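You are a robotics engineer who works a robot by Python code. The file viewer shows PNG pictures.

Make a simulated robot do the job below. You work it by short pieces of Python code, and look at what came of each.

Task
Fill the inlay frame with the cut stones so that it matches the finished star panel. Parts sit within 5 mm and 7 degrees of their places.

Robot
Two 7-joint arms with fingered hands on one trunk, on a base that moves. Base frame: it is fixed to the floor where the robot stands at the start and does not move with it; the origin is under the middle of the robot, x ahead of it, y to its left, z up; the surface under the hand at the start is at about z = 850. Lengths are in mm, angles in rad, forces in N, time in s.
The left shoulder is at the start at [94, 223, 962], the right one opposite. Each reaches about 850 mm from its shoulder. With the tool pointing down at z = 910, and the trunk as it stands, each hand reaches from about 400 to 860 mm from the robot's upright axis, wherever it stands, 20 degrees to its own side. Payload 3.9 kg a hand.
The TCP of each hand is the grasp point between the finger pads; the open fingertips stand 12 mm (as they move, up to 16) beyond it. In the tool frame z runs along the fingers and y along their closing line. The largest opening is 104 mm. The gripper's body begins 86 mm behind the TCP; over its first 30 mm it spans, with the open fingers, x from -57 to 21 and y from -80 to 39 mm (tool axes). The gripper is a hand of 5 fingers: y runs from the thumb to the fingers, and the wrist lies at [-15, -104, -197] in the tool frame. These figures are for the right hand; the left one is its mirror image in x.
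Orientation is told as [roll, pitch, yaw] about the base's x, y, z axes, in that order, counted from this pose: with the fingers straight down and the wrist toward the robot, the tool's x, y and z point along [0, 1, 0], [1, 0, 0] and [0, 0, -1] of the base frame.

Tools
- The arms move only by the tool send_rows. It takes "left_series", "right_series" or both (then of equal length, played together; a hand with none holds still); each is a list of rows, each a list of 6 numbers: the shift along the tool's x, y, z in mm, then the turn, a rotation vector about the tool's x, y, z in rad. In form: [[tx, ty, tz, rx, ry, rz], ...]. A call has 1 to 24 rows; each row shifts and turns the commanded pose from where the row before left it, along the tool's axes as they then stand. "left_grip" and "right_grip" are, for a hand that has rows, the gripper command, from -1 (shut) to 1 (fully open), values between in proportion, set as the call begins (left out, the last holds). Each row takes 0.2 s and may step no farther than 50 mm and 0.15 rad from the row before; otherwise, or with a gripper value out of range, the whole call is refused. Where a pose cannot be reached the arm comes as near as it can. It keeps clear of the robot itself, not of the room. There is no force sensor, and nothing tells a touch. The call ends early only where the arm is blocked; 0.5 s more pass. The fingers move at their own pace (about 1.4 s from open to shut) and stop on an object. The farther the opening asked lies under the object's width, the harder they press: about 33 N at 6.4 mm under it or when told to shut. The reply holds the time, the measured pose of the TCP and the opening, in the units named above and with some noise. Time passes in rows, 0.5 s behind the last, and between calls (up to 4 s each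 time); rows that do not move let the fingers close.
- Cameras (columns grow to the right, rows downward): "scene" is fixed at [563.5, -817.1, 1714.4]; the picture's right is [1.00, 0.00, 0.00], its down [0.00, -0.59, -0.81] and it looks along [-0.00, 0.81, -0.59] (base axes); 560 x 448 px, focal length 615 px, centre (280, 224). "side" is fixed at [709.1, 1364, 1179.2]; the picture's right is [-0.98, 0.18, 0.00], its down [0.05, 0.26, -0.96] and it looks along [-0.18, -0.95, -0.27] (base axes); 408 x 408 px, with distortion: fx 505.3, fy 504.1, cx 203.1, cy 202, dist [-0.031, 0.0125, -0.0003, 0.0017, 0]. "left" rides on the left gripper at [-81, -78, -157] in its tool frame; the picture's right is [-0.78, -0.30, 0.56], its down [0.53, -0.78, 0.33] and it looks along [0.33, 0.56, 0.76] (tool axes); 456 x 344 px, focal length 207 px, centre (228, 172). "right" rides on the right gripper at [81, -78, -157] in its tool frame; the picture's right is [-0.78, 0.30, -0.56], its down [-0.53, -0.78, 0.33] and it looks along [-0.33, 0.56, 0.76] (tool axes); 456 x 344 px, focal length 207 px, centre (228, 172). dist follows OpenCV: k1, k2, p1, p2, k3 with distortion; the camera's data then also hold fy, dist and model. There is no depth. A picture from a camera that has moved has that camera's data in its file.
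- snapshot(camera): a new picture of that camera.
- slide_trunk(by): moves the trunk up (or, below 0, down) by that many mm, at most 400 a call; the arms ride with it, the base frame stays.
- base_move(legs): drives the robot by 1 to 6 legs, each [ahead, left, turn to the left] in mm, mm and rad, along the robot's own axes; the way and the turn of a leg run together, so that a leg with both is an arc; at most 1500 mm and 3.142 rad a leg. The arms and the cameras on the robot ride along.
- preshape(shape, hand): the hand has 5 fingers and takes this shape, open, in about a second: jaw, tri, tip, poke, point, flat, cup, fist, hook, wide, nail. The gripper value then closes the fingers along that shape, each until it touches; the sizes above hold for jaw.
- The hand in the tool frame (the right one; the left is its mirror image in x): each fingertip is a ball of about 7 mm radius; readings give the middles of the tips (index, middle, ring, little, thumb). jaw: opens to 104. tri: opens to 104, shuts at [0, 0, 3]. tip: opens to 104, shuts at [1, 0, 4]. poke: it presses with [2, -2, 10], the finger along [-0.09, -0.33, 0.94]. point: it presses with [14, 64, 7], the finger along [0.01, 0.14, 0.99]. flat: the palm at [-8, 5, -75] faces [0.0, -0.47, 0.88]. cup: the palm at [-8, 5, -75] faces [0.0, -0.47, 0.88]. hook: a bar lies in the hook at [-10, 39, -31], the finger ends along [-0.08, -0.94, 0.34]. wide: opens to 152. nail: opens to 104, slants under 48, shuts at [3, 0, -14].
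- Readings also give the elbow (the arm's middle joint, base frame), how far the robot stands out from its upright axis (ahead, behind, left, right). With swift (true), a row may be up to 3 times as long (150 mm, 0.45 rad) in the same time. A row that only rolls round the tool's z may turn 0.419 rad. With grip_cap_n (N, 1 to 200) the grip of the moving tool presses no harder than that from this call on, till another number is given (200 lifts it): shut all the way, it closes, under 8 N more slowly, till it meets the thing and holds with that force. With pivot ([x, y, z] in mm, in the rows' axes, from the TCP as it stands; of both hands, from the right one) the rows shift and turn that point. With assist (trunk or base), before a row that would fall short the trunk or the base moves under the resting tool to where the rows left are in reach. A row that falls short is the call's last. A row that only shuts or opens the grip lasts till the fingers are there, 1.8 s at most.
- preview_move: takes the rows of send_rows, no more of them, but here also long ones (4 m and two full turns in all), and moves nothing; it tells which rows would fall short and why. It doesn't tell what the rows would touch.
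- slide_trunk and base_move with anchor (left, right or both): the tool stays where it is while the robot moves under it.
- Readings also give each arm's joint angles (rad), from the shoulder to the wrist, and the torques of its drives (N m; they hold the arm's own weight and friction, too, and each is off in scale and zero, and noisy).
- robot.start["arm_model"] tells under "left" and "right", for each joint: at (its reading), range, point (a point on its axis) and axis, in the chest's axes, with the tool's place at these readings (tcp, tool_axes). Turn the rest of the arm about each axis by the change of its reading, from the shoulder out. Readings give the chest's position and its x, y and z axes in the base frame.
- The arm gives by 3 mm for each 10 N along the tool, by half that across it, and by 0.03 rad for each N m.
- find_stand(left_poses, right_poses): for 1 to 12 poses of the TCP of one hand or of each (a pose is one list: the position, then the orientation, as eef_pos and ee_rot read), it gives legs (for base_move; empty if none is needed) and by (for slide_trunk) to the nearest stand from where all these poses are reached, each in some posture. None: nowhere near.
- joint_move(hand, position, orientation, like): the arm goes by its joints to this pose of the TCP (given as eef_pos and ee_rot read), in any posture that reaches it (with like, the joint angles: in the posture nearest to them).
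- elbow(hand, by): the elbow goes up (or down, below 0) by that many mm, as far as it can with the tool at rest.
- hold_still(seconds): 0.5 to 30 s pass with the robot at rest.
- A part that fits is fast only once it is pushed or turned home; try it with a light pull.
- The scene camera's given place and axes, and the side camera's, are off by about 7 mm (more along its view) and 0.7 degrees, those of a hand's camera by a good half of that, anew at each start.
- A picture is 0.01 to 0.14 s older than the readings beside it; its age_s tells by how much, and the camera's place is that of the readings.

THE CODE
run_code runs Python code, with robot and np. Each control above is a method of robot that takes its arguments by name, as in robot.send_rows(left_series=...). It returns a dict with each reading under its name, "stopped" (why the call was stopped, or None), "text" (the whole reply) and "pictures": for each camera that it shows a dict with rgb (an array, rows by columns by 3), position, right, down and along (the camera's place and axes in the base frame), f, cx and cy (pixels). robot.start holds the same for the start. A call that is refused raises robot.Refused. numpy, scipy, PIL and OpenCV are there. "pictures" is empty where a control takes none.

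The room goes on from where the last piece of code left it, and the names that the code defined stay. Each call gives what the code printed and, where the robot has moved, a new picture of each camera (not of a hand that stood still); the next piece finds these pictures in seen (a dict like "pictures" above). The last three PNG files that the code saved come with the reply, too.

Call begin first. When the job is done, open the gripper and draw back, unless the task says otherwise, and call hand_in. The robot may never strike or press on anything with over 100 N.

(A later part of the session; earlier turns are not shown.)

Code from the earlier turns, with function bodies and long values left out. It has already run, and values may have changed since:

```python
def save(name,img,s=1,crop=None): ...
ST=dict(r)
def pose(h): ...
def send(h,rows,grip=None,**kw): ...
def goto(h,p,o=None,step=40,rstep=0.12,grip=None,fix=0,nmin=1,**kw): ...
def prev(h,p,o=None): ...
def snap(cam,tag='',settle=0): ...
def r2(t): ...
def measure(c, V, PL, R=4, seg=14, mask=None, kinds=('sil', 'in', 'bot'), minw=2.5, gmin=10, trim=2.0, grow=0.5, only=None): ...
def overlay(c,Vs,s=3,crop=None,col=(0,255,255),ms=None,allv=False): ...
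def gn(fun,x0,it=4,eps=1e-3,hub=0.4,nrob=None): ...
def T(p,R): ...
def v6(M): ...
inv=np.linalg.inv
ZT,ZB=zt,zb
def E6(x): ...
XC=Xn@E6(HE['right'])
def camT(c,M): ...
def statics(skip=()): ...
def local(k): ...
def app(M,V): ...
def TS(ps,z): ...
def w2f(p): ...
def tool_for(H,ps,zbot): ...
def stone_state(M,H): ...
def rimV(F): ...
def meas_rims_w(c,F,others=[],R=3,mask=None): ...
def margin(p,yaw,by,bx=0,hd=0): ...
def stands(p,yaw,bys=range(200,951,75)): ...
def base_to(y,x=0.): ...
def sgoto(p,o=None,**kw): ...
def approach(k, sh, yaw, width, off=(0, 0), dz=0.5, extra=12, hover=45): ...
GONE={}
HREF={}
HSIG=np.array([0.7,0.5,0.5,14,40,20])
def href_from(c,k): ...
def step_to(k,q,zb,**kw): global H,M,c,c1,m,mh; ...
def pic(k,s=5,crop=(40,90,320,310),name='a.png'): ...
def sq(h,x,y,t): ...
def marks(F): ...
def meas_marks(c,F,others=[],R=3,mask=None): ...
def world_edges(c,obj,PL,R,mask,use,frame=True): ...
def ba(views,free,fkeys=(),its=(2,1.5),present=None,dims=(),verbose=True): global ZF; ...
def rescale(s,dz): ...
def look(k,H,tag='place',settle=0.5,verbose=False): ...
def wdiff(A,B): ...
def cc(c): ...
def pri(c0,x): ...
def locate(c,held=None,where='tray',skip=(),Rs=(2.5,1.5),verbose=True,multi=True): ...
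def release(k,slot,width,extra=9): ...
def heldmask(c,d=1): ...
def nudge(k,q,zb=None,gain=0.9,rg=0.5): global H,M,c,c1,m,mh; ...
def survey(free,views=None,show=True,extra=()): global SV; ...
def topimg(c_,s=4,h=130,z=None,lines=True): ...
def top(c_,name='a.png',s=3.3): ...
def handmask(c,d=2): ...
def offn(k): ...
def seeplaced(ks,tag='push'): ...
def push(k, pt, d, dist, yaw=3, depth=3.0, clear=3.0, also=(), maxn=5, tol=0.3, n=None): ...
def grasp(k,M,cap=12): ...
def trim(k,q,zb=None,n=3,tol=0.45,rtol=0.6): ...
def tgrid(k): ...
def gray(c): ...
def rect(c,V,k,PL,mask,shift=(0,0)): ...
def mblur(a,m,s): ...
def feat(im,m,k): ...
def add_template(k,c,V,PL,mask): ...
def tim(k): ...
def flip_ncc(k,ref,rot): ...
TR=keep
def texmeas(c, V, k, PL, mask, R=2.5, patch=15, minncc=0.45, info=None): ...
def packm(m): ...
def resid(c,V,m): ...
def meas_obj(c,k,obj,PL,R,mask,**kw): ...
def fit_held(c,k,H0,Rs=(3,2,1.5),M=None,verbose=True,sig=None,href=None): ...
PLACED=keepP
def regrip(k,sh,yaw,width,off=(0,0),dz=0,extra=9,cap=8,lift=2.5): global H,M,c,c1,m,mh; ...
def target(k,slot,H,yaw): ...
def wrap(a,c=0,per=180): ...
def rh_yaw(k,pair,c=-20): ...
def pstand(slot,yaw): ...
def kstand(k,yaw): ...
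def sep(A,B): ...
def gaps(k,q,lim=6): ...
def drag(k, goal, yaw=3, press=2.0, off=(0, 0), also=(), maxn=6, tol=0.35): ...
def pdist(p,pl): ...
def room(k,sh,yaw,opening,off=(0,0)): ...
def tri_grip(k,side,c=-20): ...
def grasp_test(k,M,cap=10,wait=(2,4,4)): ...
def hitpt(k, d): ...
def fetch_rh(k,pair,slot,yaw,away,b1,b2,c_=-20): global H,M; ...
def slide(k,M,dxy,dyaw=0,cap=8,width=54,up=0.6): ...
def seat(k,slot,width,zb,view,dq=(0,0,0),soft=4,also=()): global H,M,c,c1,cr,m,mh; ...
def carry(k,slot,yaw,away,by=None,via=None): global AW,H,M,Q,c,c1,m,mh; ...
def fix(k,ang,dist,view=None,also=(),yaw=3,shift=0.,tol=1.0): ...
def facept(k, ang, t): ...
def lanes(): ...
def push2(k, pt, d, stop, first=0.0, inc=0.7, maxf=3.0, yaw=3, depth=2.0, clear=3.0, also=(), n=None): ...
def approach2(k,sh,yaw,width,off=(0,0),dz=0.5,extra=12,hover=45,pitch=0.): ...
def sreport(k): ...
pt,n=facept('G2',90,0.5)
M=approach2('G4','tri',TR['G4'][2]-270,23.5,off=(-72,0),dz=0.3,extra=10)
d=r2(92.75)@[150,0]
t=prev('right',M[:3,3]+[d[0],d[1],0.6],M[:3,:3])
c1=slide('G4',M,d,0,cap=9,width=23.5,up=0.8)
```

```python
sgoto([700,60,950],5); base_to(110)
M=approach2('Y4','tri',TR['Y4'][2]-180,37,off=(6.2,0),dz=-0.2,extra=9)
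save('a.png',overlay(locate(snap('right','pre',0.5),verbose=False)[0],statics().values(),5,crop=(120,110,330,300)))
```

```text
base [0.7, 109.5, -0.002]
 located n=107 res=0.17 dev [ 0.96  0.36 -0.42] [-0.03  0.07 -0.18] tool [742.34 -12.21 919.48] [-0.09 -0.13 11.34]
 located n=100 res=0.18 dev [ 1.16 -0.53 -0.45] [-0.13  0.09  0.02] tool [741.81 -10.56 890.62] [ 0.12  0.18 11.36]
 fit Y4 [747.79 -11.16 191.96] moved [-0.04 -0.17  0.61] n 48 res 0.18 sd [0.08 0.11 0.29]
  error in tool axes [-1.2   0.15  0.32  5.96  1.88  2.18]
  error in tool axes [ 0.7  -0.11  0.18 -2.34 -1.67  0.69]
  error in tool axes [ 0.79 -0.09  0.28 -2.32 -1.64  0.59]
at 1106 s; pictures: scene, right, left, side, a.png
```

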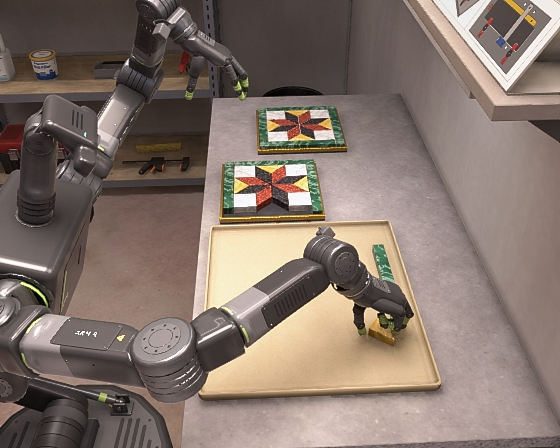

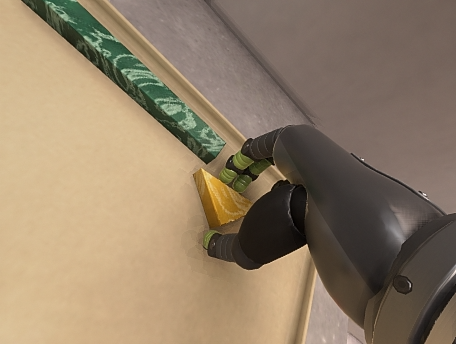

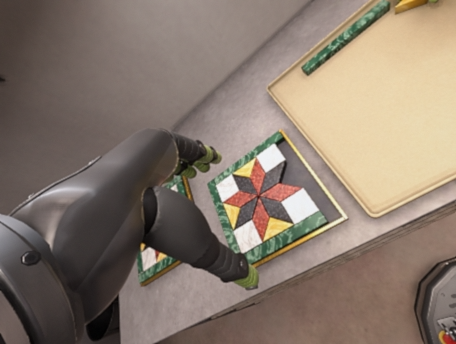

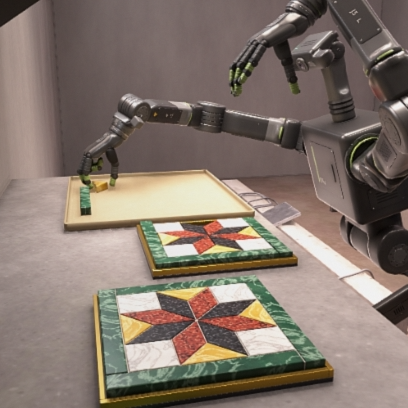

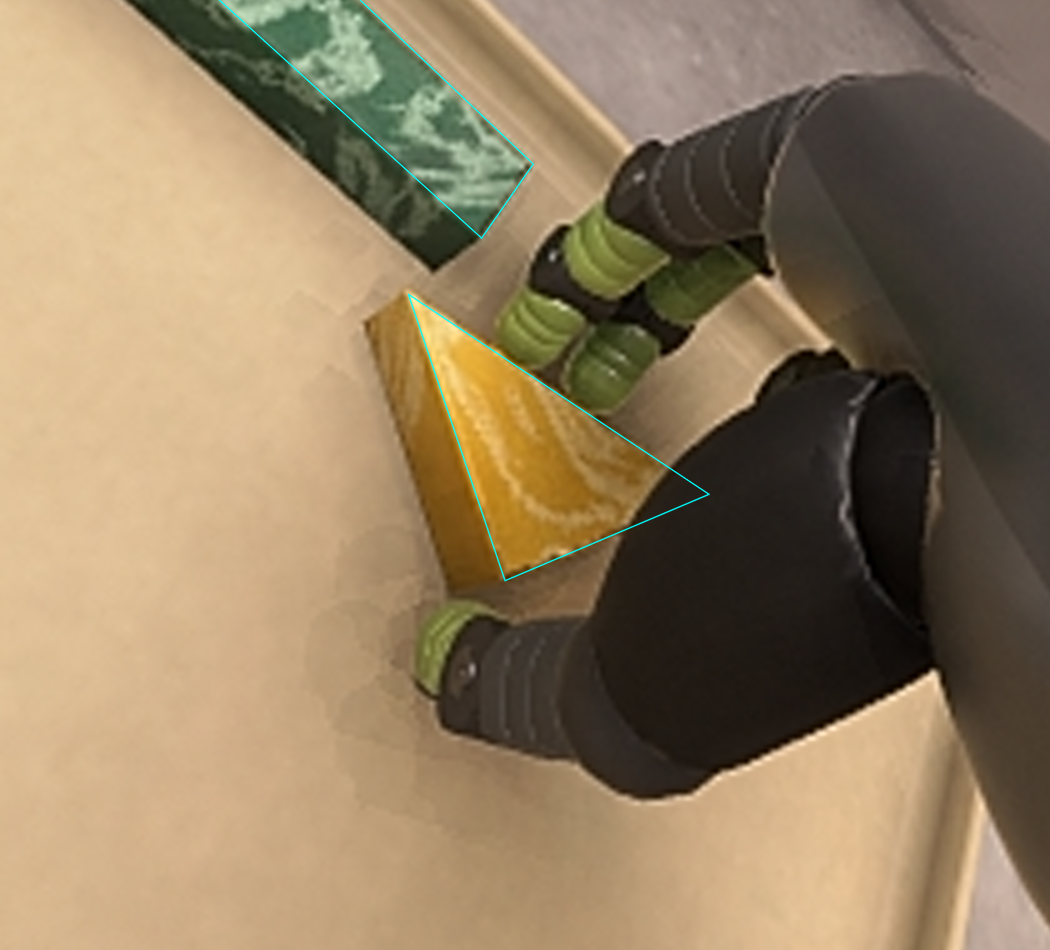

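```python
send('right',[[-0.6,0,0,0,0,0]]); c=snap('right','pre',0.5); c1,M,m=locate(c,verbose=False); print((inv(M)@TS(TR['Y4'],ZT))[:3,3])
H=grasp_test('Y4',M,7,wait=(2,4,4))
```

```text
[ 0.47  6.32 -1.04]
 held n=31 tex=12 res=0.23 change since closing [-0.43 -0.19 -0.    0.02  0.02 -4.08] top centre [ 0.06  6.13 -1.05] tilt [0.11 0.06]
32.6 [[7.7, 22.7, 4.0], [-8.6, 24.0, 3.2], [-23.7, -6.1, -63.2], [-36.2, -7.6, -68.5], [-0.5, -24.5, 3.3]]
 held n=31 tex=12 res=0.20 change since closing [  0.29  -0.11  -0.2    3.51 -11.74  -7.6 ] top centre [ 0.45  6.03 -1.22] tilt [ 0.31 -0.62]
   32.6 [[7.7, 22.7, 4.0], [-8.5, 24.5, 2.5], [-0.5, -24.5, 3.3]]
 held n=31 tex=12 res=0.25 change since closing [ -0.04  -0.14  -0.23   2.91  -7.52 -11.15] top centre [ 0.13  6.   -1.26] tilt [ 0.28 -0.38]
   32.7 [[8.5, 22.7, 3.7], [-9.6, 23.8, 3.3], [-0.9, -25.7, 2.7]]
 held n=32 tex=12 res=0.23 change since closing [ 0.25 -0.17 -0.15  0.95 -2.26 -1.69] top centre [ 0.33  5.96 -1.19] tilt [ 0.17 -0.07]
   32.6 [[8.5, 22.7, 3.7], [-9.6, 23.8, 3.3], [0.4, -26.0, 3.3]]
at 1120 s; pictures: scene, right, side, b.png
```

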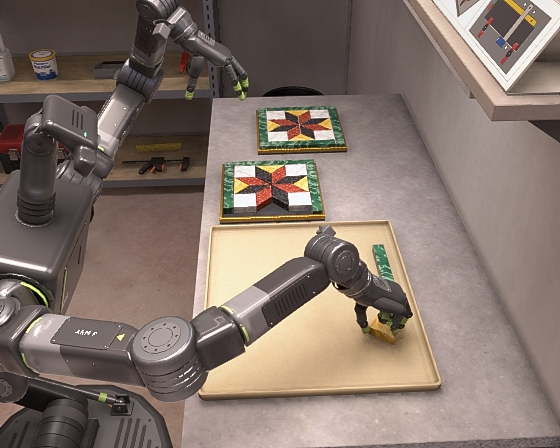

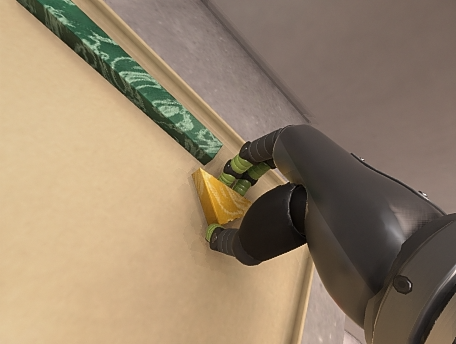

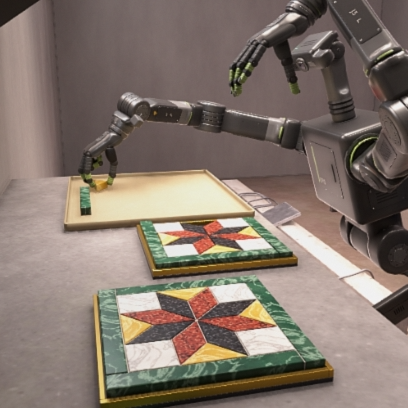

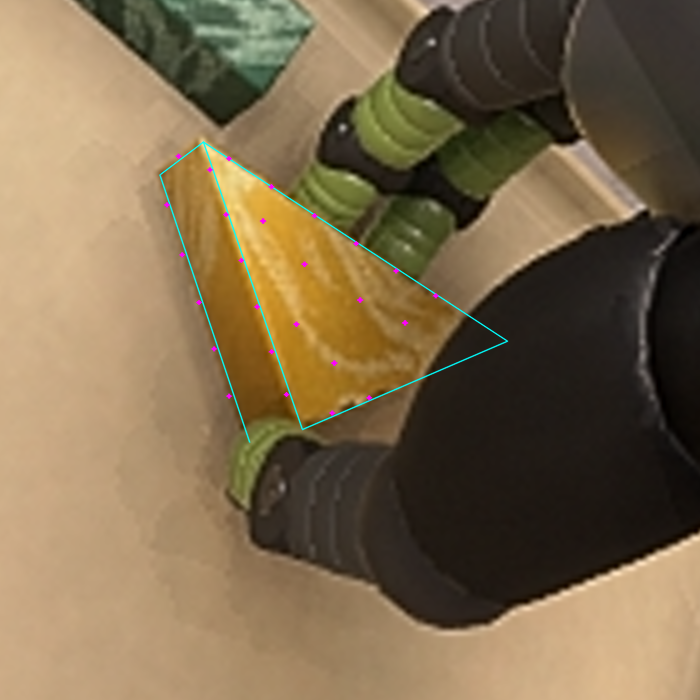

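```python
send('right',[[0,0,-4,0,0,0]]*5); GONE['Y4']=TR.pop('Y4')
c=snap('right','lift',0.5); H,m_=fit_held(c,'Y4',H)
assert ST['right_opening']>28
carry('Y4','tS',-87,(0,-3.0),by=500,via=([560,-30,920],-70)); print(gaps('Y4',stone_state(M,H)[0]),ST['right_fingertips'])
```

```text
held n=31 tex=12 res=0.15 change since closing [  0.07  -0.13  -0.12   4.72  -5.71 -23.31] top centre [ 0.3   6.01 -1.14] tilt [ 0.38 -0.28]
 target [  1.2  -80.06  90.  ] tool yaw -88.9
 base [0.8, 502.4, -0.011]
 held n=31 tex=12 res=0.10 change since closing [  0.25  -0.21   0.05  -2.72 -17.54   0.43] top centre [ 0.39  5.9  -1.01] tilt [-0.04 -0.95]
 located n=274 res=0.10 dev [-0.49 -0.19 -0.77] [-0.02 -0.15  0.09] tool [535.75 400.12 902.71] [  0.04  -0.34 -88.75]
  stone in frame [  0.87 -83.23  88.75] bottom 29.0 tilt [0.9  0.41] | in tool [ 0.39  5.9  -1.01] [-0.04 -0.95] open 32.7
  stone in frame [  1.43 -82.91  89.76] bottom 23.3 tilt [-0.14 -0.06] | in tool [ 0.41  5.91 -1.  ] [-0.06 -0.91] open 32.7
{'W4': 4.22, 'K3': 4.06, 'R3': 4.52, 'W1': 4.69} [[8.5, 22.7, 3.7], [-9.3, 23.1, 2.8], [-24.9, -4.5, -65.0], [-36.8, -6.1, -69.9], [-0.2, -25.0, 2.7]]
at 1132 s; pictures: scene, right, left, side, b.png
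```

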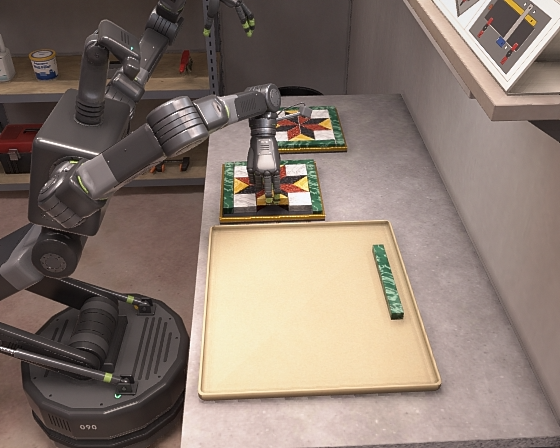

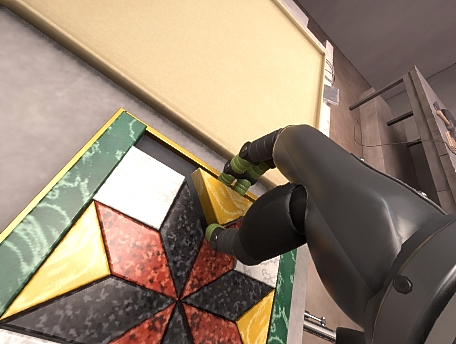

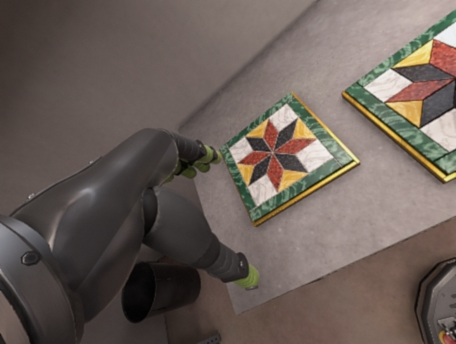

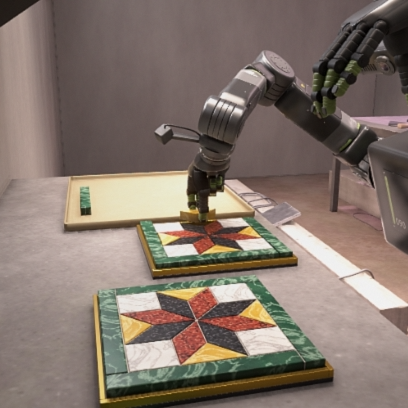

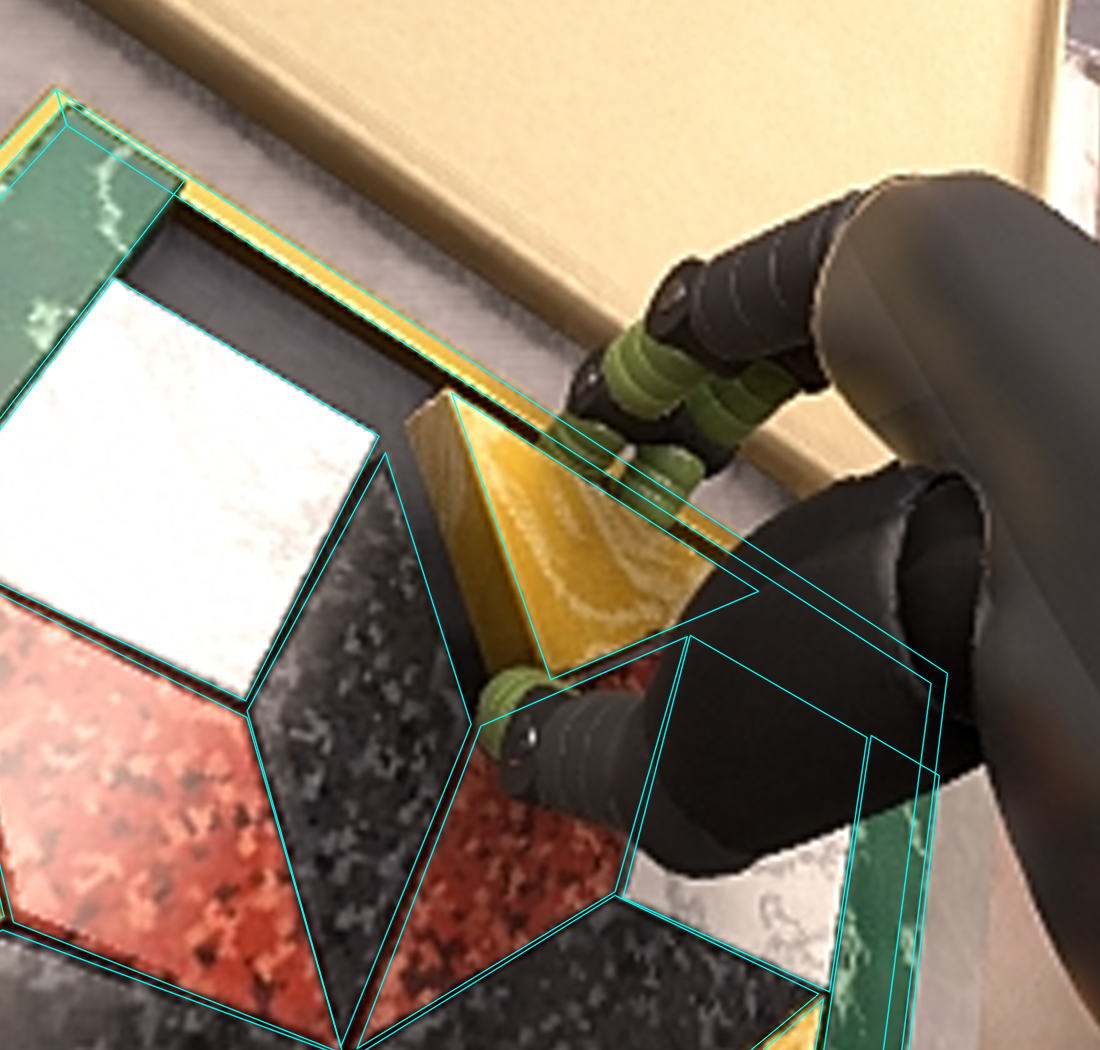

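```python
seat('Y4','tS',37,13.6,([540,400,945],-30),dq=(0,0.2,0),soft=0,also=['K3','R3']); lanes()
```

```text
gaps now {'W4': 4.22, 'K3': 4.06, 'R3': 4.52, 'W1': 4.69} at target {'W4': 3.55, 'K3': 1.93, 'R3': 2.12, 'W1': 2.51}
  stone in frame [  1.51 -83.93  89.75] bottom 14.4 tilt [ 0.13 -0.08] | in tool [ 0.4   5.91 -1.  ] [-0.05 -1.16] open 32.7
 gaps now {'W4': 4.89, 'K3': 4.73, 'R3': 5.31, 'W1': 5.47}
  stone in frame [  1.16 -80.45  90.68] bottom 14.5 tilt [ 0.08 -0.04] | in tool [ 0.32  5.93 -1.  ] [ 0.03 -0.98] open 32.7
 gaps now {'W4': 3.45, 'K3': 1.97, 'R3': 2.3, 'W1': 3.31}
ba n=653 res=0.09 {} {} view dev rms [0.2  0.13 0.1  0.45 0.44 0.31]
   Y4 tS off nominal [ 2.2   2.85 -0.25] sd [0.12 0.09 0.39] moved [ 0.93  2.19 -0.93]
   K3 r6 off nominal [ 1.9   2.36 -1.12] sd [0.08 0.08 0.23] moved [-0.01  0.02  0.08]
   R3 r5 off nominal [ 1.41  2.29 -0.28] sd [0.1  0.1  0.29] moved [-0.03 -0.    0.12]
released at [1.16 0.71 0.68] gaps {'W4': 2.6, 'K3': 0.35, 'R3': 1.83, 'W1': 2.93}
W lane {'G3': 27.2, 'W3': 27.4, 'R4': 27.4, 'K1': 29.7, 'W1': 26.9, 'Y2': 28.1, 'G2': 1.0}
S lane {'G1': 2.0, 'W4': 26.9, 'K3': 29.3, 'R3': 29.6, 'W1': 28.1, 'G2': 26.9, 'Y4': 28.9}
at 1142 s; pictures: scene, right, side, a.png
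```

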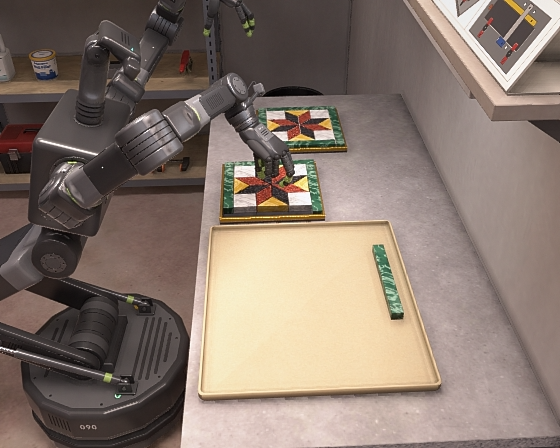

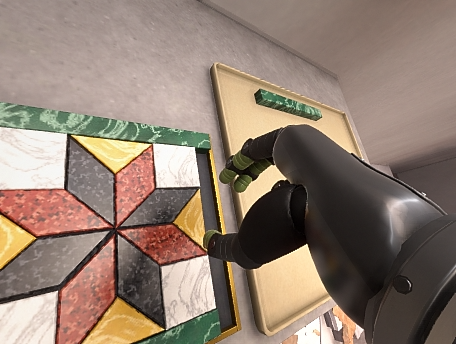

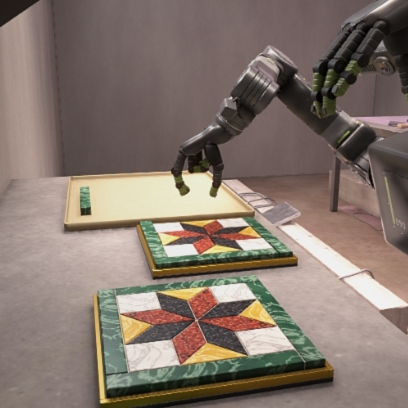

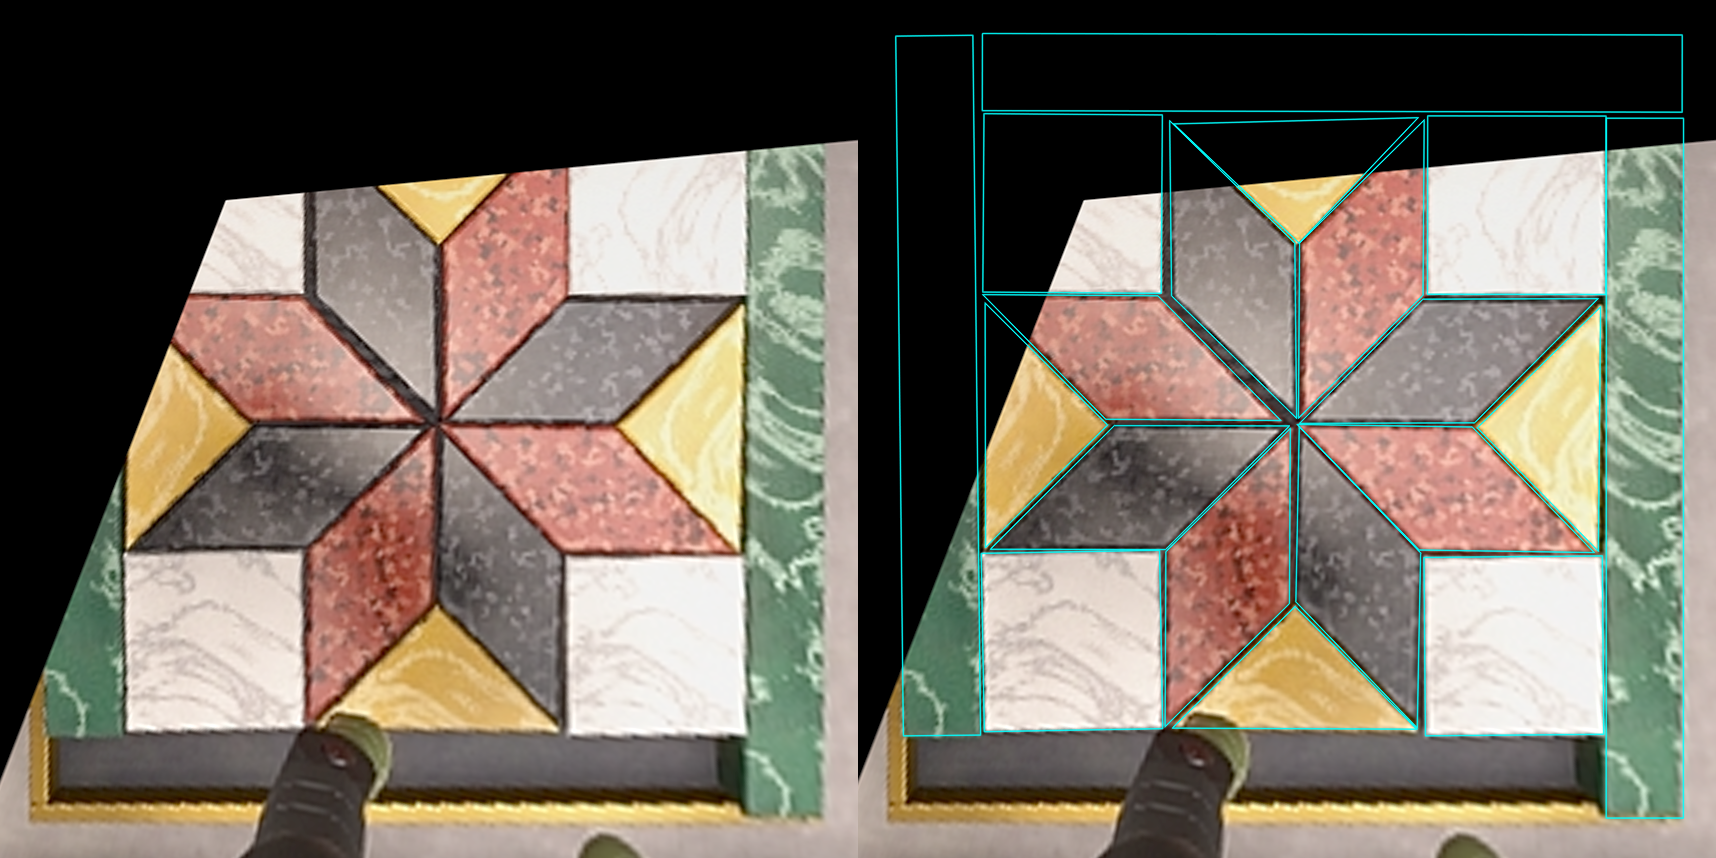

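```python
print(stands([778.6,130,874],3.3,range(175,376,50)), room('G4','tri',3.3,35))
sgoto([560,330,960],0); base_to(265)
sgoto([720,130,950],0)
M=approach2('G4','tri',TR['G4'][2]+90,23.5,dz=-0.4,extra=12)
```

```text
{175: 0.17, 225: 0.3, 275: 0.37, 325: 0.31, 375: 0.2} {'thumb': (None, 99, 'self', 5.6, [753.0, 129.0]), 'nail': (None, 99, 'self', 13.8, [747.0, 129.0]), 'index': (None, 99, 'self', 5.5, [803.0, 141.0]), 'middle': (None, 99, 'self', 5.5, [804.0, 122.0])}
 base [1.7, 269.6, 0.008]
 located n=44 res=0.14 dev [ 0.48  0.89 -0.27] [ 0.12 -0.11 -0.04] tool [778.76 130.33 919.35] [0.04 0.04 3.22]
 located n=47 res=0.18 dev [ 0.37  1.42 -0.36] [ 0.1  -0.18  0.05] tool [778.64 131.72 890.07] [-0.02  0.08  3.27]
 fit G4 [778.53 130.15 -86.79] moved [-0.08 -0.18 -0.1 ] n 91 res 0.16 sd [0.08 0.08 0.07]
  error in tool axes [-0.22 -0.39 -0.87  1.16  0.44  0.17]
  error in tool axes [-0.94  0.24  1.07  0.22  0.95  0.8 ]
  error in tool axes [-0.05 -0.19  0.73  0.61 -0.06  0.08]
at 1156 s; pictures: scene, right, left, side, a.png
```

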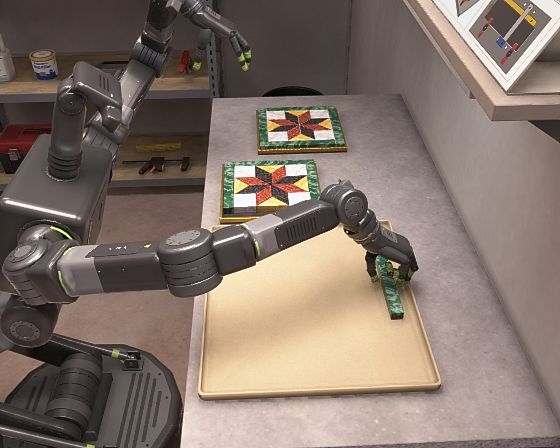

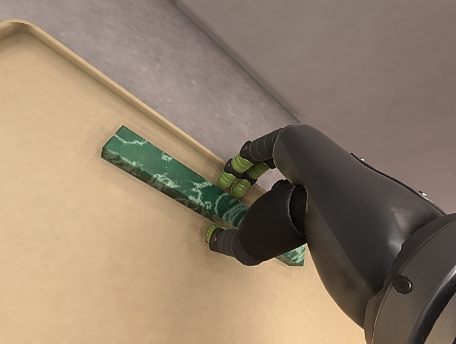

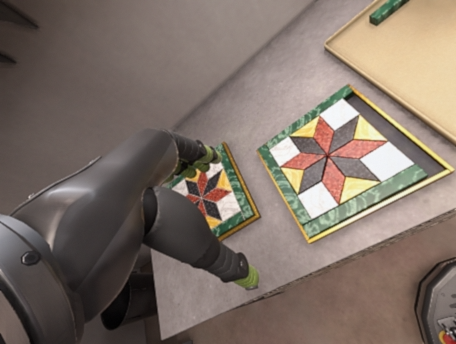

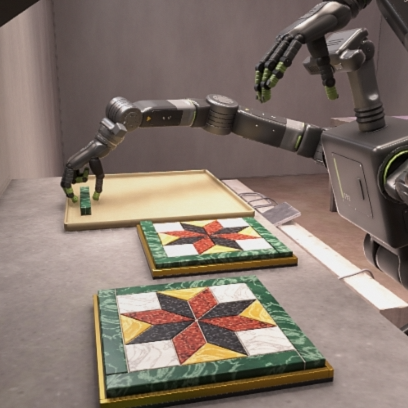

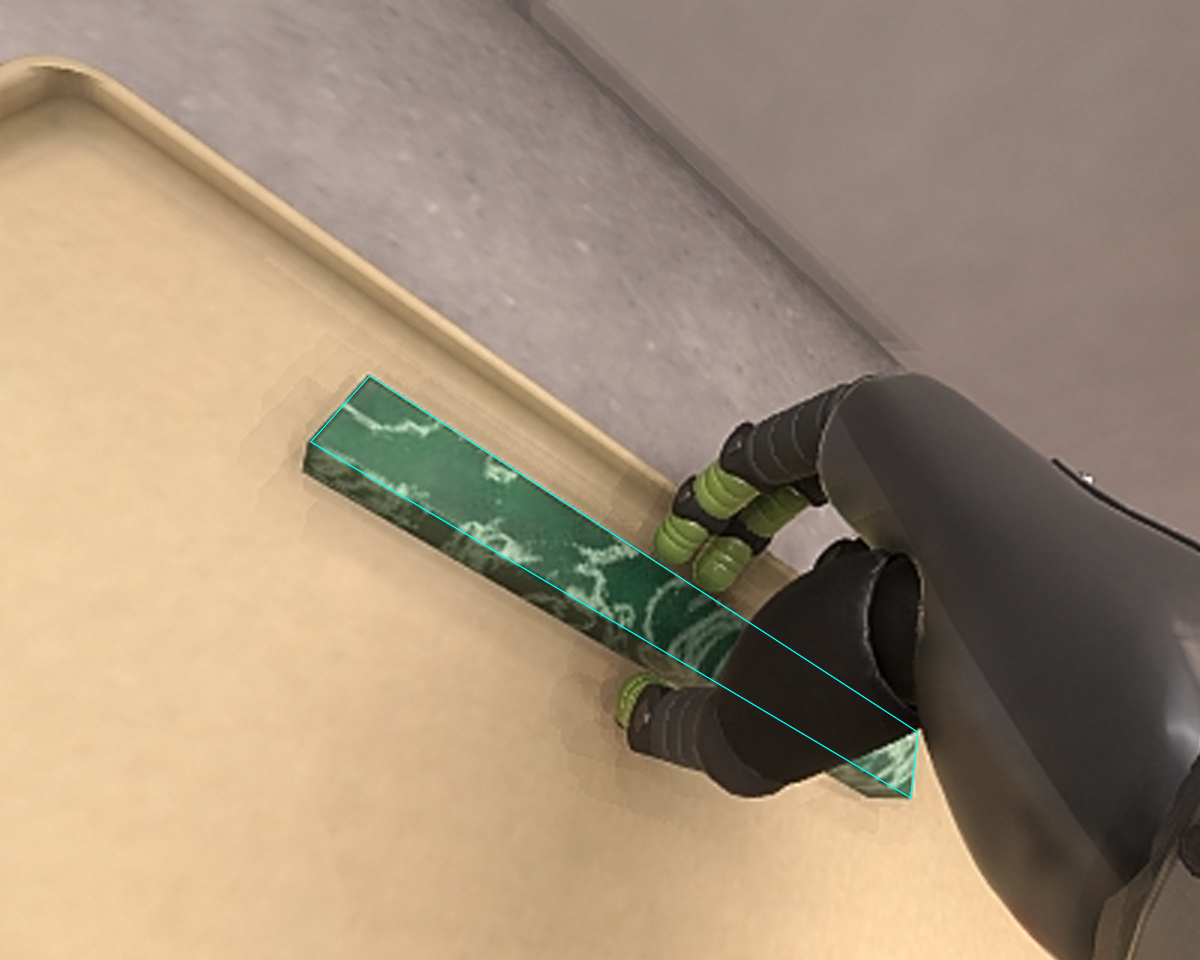

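```python
H=grasp_test('G4',M,12,wait=(1,3,3))
```

```text
held n=65 tex=20 res=0.26 change since closing [-0.03 -0.72 -0.02  0.2   0.06  2.3 ] top centre [ 0.02 -0.53 -1.15] tilt [-0.02  0.01]
18.3 [[9.1, 16.1, 4.3], [-8.6, 16.5, 3.4], [-24.7, -5.8, -64.1], [-36.1, -6.2, -68.6], [0.1, -18.6, 2.5]]
 held n=65 tex=20 res=0.14 change since closing [ 0.13 -0.48 -1.01 24.43  6.1  -6.68] top centre [ 0.12 -0.89 -2.17] tilt [1.38 0.35]
   18.3 [[9.1, 16.1, 4.3], [-8.6, 16.5, 3.4], [0.1, -18.6, 2.5]]
 held n=65 tex=20 res=0.15 change since closing [ 0.13 -0.47 -1.01 24.73  6.12 -6.72] top centre [ 0.11 -0.88 -2.17] tilt [1.39 0.35]
   18.3 [[9.1, 16.1, 4.3], [-8.6, 16.5, 3.4], [0.1, -18.6, 2.5]]
 held n=69 tex=22 res=0.14 change since closing [-0.22 -0.56 -1.01 22.83  9.11  9.99] top centre [-0.24 -0.98 -2.17] tilt [1.28 0.53]
   18.6 [[8.2, 15.2, 3.3], [-9.5, 16.4, 3.5], [0.1, -18.6, 2.5]]
at 1166 s; pictures: scene, right, side, b.png
```

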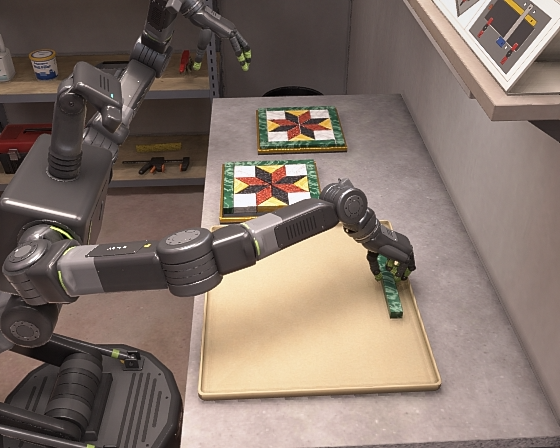

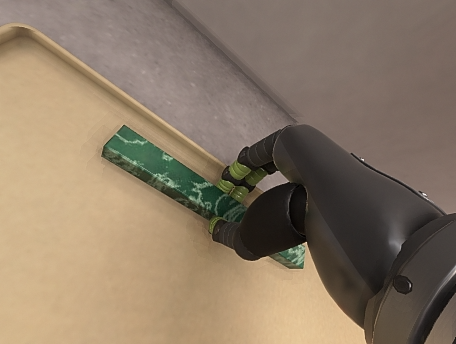

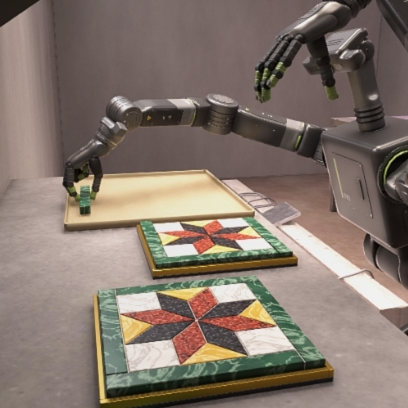

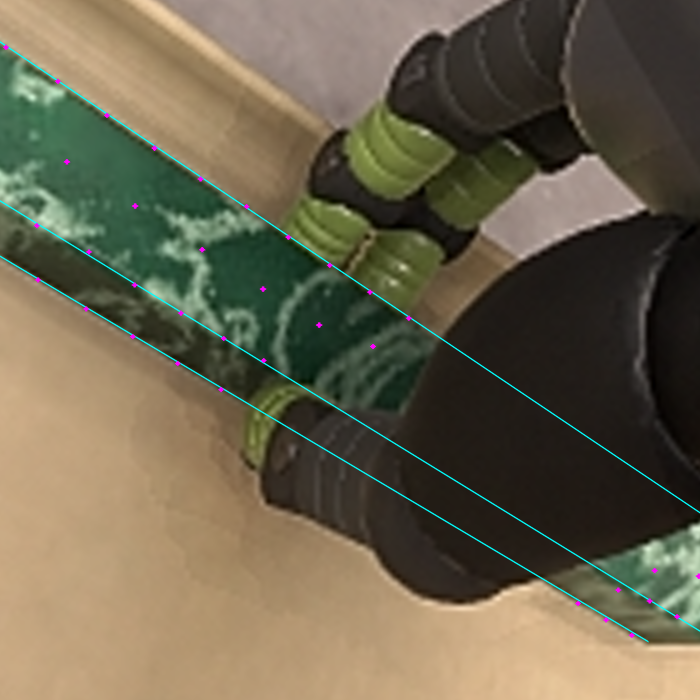

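```python
print(HSIG)
c=snap('right','lift',0.5)
def fit_edges(c,k,H0,sig=None,Rs=(2,1.5,1.2)):
    sig=HSIG if sig is None else np.array(sig); Hr=HREF[k]
    ct=camT(c,XC); mask=heldmask(c); Vl=local(k[0])
    piv=T([0,0,3.5],np.eye(3)); mk=lambda x:piv@E6(x)@inv(piv)@Hr
    x=v6(inv(piv)@H0@inv(Hr)@piv)
    for R in Rs:
        V=app(mk(x),Vl); ed=measure(ct,V,[],R=R,mask=mask,seg=10,kinds=('sil','in','bot','vert'),trim=1.5,gmin=5)
        m=packm(ed); nr=len(m['t'])
        x,r,C=gn(lambda x:np.r_[resid(ct,app(mk(x),Vl),m),x/sig*0.35],x,it=3,nrob=nr,hub=0.3*R)
    H=mk(x); print(' edges n=%d res=%.2f'%(nr,np.median(np.abs(r[:nr]))),x,'top centre',H[:3,3],'tilt',np.degrees([H[1,2],-H[0,2]]),'sd',np.sqrt(np.diag(C)))
    return H,m
He,me=fit_edges(c,'G4',H)
Ht,mt=fit_held(c,'G4',H)
Hz,mz=fit_held(c,'G4',H,sig=[3,3,0.05,10,40,80])
save('a.png',overlay(camT(c,XC),[app(Hz,local('G'))],5,crop=(90,110,320,285),ms=[mz],allv=True))
save('b.png',overlay(camT(c,XC),[app(Ht,local('G'))],5,crop=(90,110,320,285),ms=[mt],allv=True))
```

```text
[ 0.7  0.5  0.5 14.  40.  20. ]
 edges n=46 res=0.10 [ 0.18 -0.45 -0.31 19.35  3.29 12.84] top centre [ 0.19 -0.88 -1.47] tilt [1.08 0.2 ] sd [ 0.56  0.51  0.93 20.7  14.64  7.98]
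 held n=69 tex=22 res=0.14 change since closing [-0.22 -0.56 -1.02 22.69  9.11  9.94] top centre [-0.24 -0.98 -2.18] tilt [1.27 0.53]
 held n=69 tex=22 res=0.19 change since closing [-0.29 -0.2  -0.02 16.06  3.09 15.41] top centre [-0.28 -0.66 -1.18] tilt [0.9  0.19]
at 1166 s; pictures: scene, side, a.png, b.png
```

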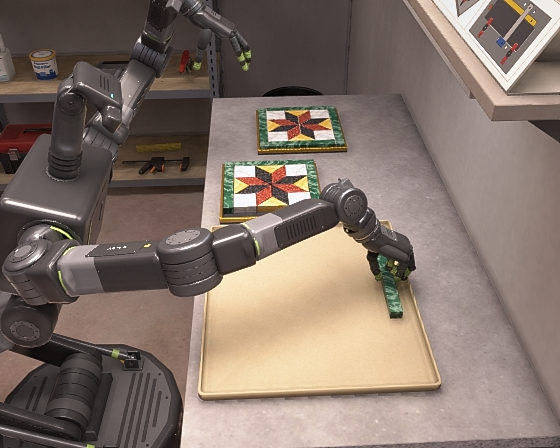

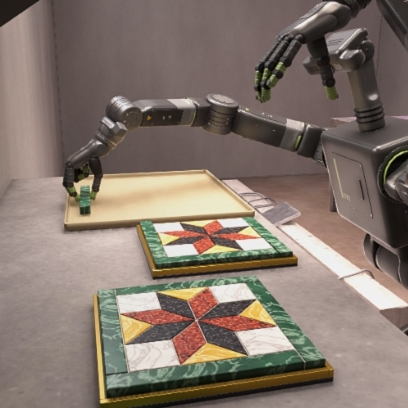

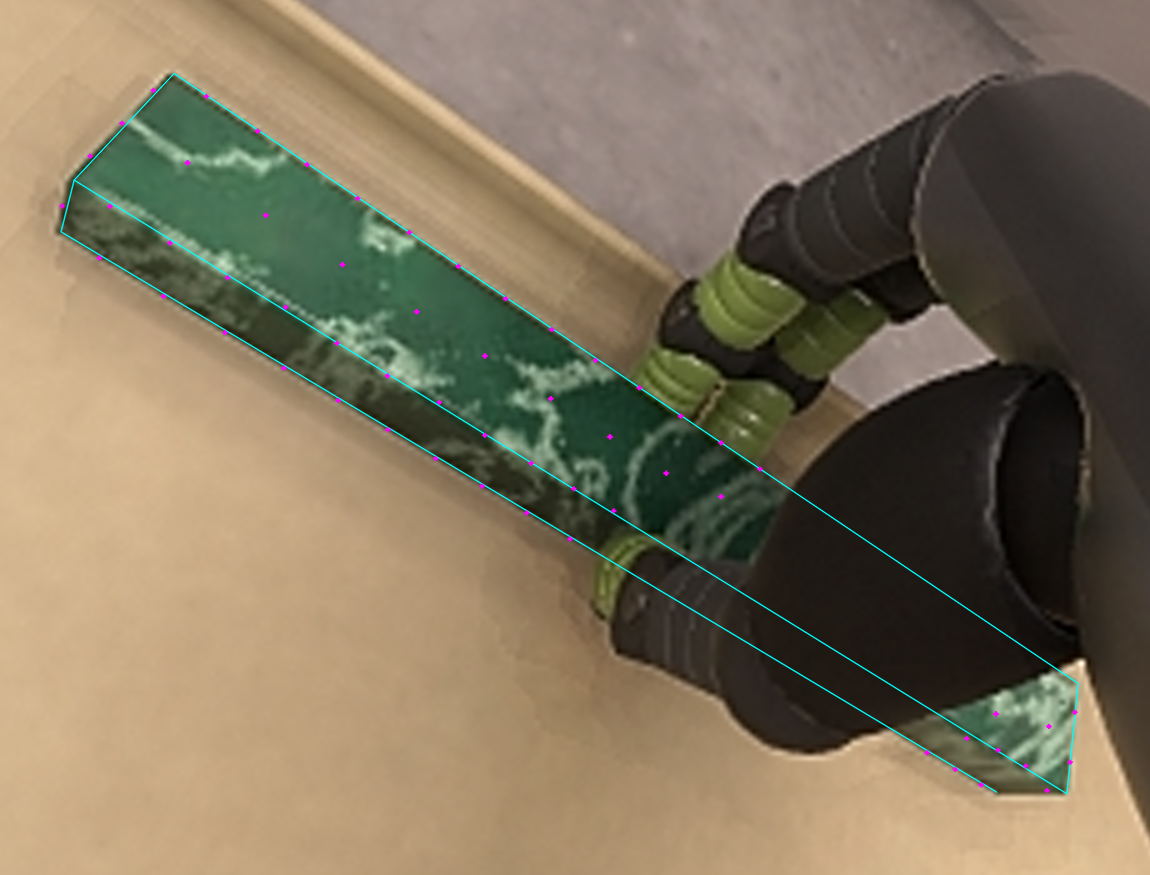

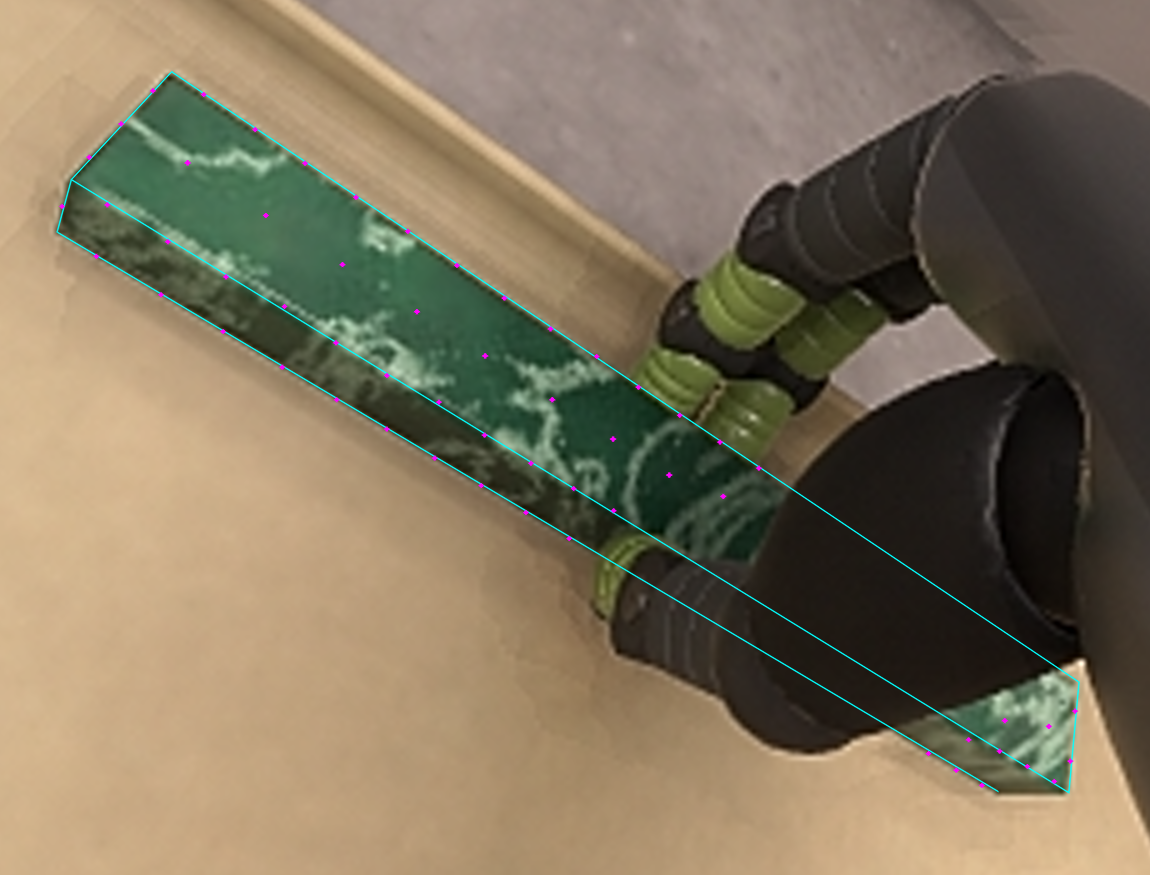

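```python
send('right',[[0,0,-4,0,0,0]]*5); GONE['G4']=TR.pop('G4')
c=snap('right','lift',0.5); H,m_=fit_held(c,'G4',H)
assert ST['right_opening']>14
pp,RR=pose('right'); goto('right',[pp[0],pp[1],915],step=10)
sgoto([680,120,918],0,step=20)
carry('G4','gS',-87,(-2.0,-2.8),by=510,via=([560,100,922],-82)); sreport('G4')
pic('G4',3,(0,20,400,344),'b.png')
```

```text
held n=65 tex=20 res=0.16 change since closing [ -0.41  -0.3   -0.9   18.62  34.91 -11.13] top centre [-0.56 -0.73 -2.06] tilt [1.05 2.  ]
 target [ -11.35 -105.78 -180.  ] tool yaw -87.7
 base [1.7, 515.0, 0.006]
 held n=67 tex=22 res=0.08 change since closing [ -0.73  -0.57  -0.46   7.79  40.99 -13.38] top centre [-0.91 -1.06 -1.61] tilt [0.44 2.35]
 located n=235 res=0.11 dev [-0.7  -0.03 -0.23] [-0.26  0.2   0.26] tool [521.87 368.07 901.71] [ -1.97  -0.78 -87.44]
  stone in frame [ -15.63 -107.57 -179.59] bottom 28.6 tilt [-0.4   0.32] | in tool [-0.91 -1.06 -1.61] [0.44 2.35] open 16.9
  stone in frame [ -12.99 -108.96 -179.03] bottom 22.6 tilt [-0.94  0.5 ] | in tool [-0.72 -1.36 -1.56] [0.32 2.99] open 17.3
   corners [[-119.2, -99.1], [-118.8, -122.4], [93.2, -118.9], [92.8, -95.5]] bottoms [20.8 21.  24.1 24.4] {'G1': 3.36, 'W4': 3.08, 'K3': 5.93, 'Y4': 5.56, 'rim': -2.73}
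   tips over the stones [ 9.3 10.3 11. ]
at 1180 s; pictures: scene, right, left, side, b.png
```

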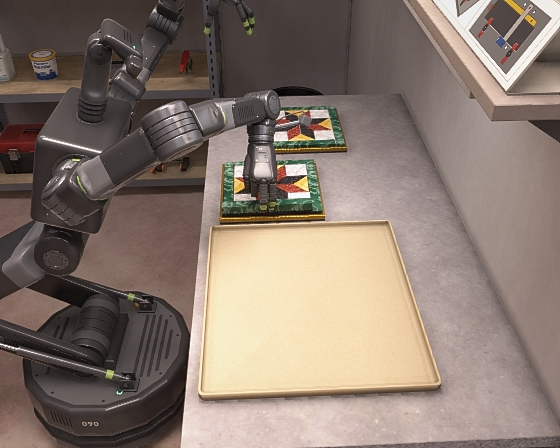

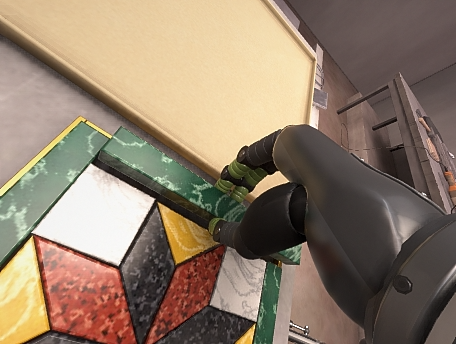

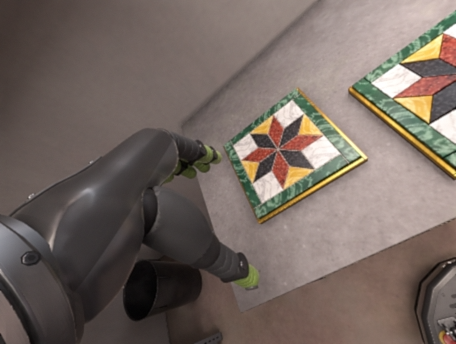

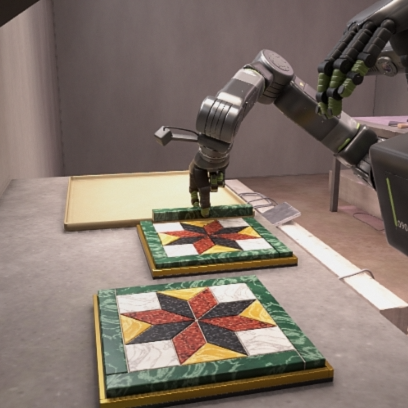

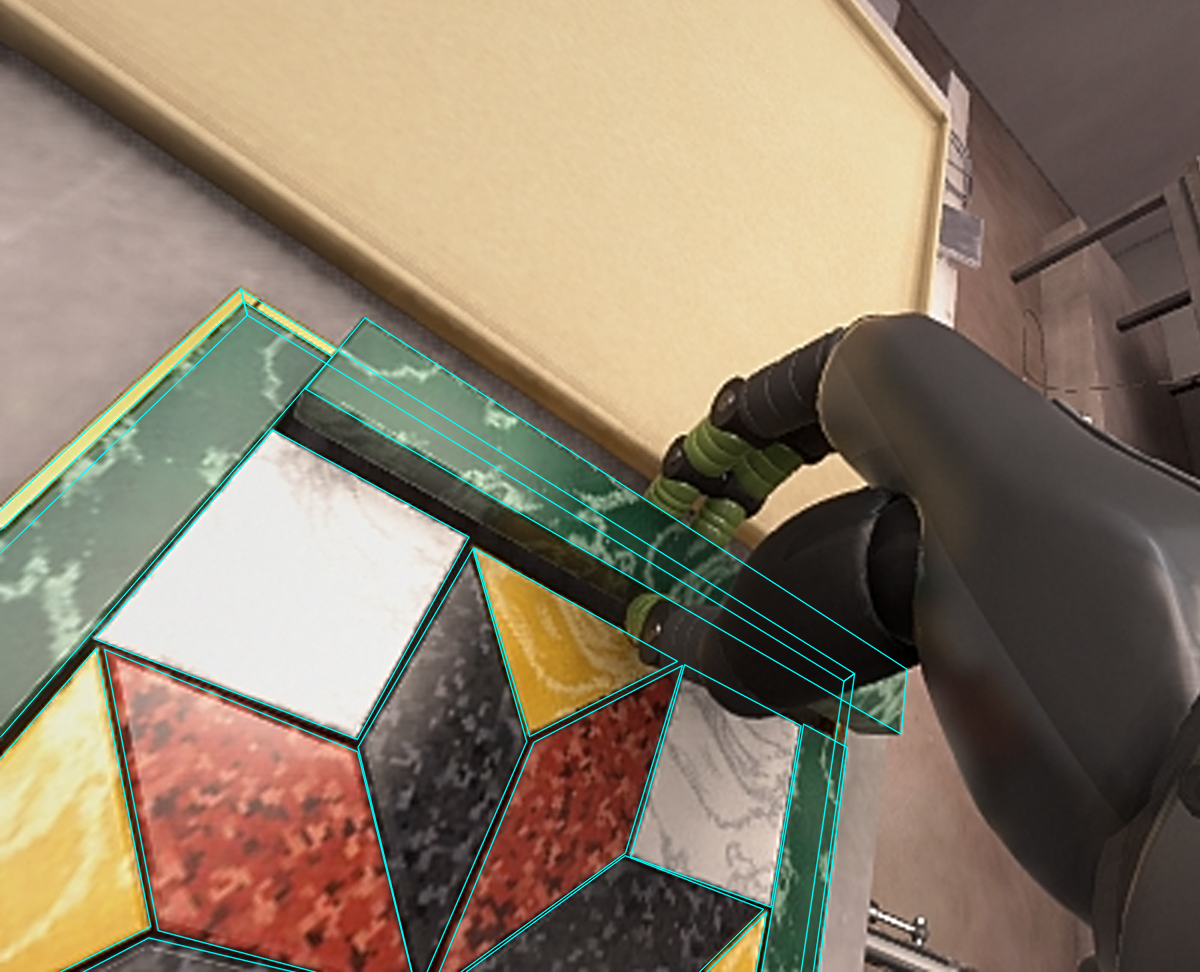

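```python
Qg=np.array([-11.55,-105.7,-180.0])
step_to('G4',Qg+[-1.6,-2.6,0],22); sreport('G4')
assert min(v for n_,v in gaps('G4',stone_state(M,H)[0],99).items() if n_!='rim')>1.5 and abs(stone_state(M,H)[2][0])<1.0
step_to('G4',Qg+[-1.6,-2.6,0],14.5,step=3); sreport('G4')
nudge('G4',Qg,13.6,rg=0.8); sreport('G4')
trim('G4',Qg,13.6,n=2,tol=0.6,rtol=0.3); sreport('G4')
pic('G4',3,(0,20,400,344),'b.png')
```

```text
stone in frame [ -12.94 -107.81 -179.27] bottom 22.1 tilt [ 0.01 -0.45] | in tool [-0.64 -1.17 -1.59] [0.56 3.36] open 17.9
   corners [[-119.1, -97.5], [-118.8, -120.8], [93.2, -118.1], [92.9, -94.8]] bottoms [22.  22.1 22.2 22.3] {'G1': 3.34, 'W4': 2.37, 'K3': 5.0, 'W1': 5.54, 'G2': 4.54, 'Y4': 4.63, 'rim': -1.13}
   tips over the stones [ 9.   8.7 10.7]
  stone in frame [ -13.51 -109.19 -181.62] bottom 14.8 tilt [0.77 0.51] | in tool [-0.49 -1.08 -1.85] [0.19 2.75] open 19.1
   corners [[-119.2, -94.5], [-119.8, -117.9], [92.2, -123.9], [92.8, -100.5]] bottoms [13.2 13.4 16.1 16.3] {'G1': 3.76, 'W1': 3.7, 'G2': 1.73, 'rim': -4.15}
   tips over the stones [1.6 2.5 1.6]
  stone in frame [ -12.28 -105.54 -179.48] bottom 14.4 tilt [0.51 0.16] | in tool [-0.53 -0.88 -1.77] [0.09 2.07] open 19.2
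   corners [[-118.4, -94.8], [-118.2, -118.2], [93.9, -116.3], [93.6, -92.9]] bottoms [13.4 13.5 15.3 15.4] {'G1': 2.71, 'W4': 0.49, 'K3': 2.93, 'R3': 4.0, 'W1': 3.0, 'G2': 1.95, 'Y4': 2.56, 'rim': 1.3}
   tips over the stones [1.3 1.9 1.5]
  stone in frame [ -11.7  -105.61 -179.52] bottom 14.4 tilt [0.31 0.14] | in tool [-0.7  -0.93 -1.8 ] [0.02 2.39] open 19.2
  stone in frame [ -11.7  -105.69 -179.42] bottom 14.1 tilt [ 0.4  -0.41] | in tool [-0.67 -0.83 -1.78] [0.02 1.83] open 18.3
   corners [[-117.9, -95.1], [-117.6, -118.4], [94.4, -116.3], [94.2, -92.9]] bottoms [13.3 13.5 14.7 14.9] {'G1': 2.13, 'W4': 0.54, 'K3': 3.03, 'R3': 4.17, 'W1': 3.22, 'G2': 2.2, 'Y4': 2.66, 'rim': 1.27}
   tips over the stones [0.6 1.3 2.5]
at 1186 s; pictures: scene, right, side, b.png
```

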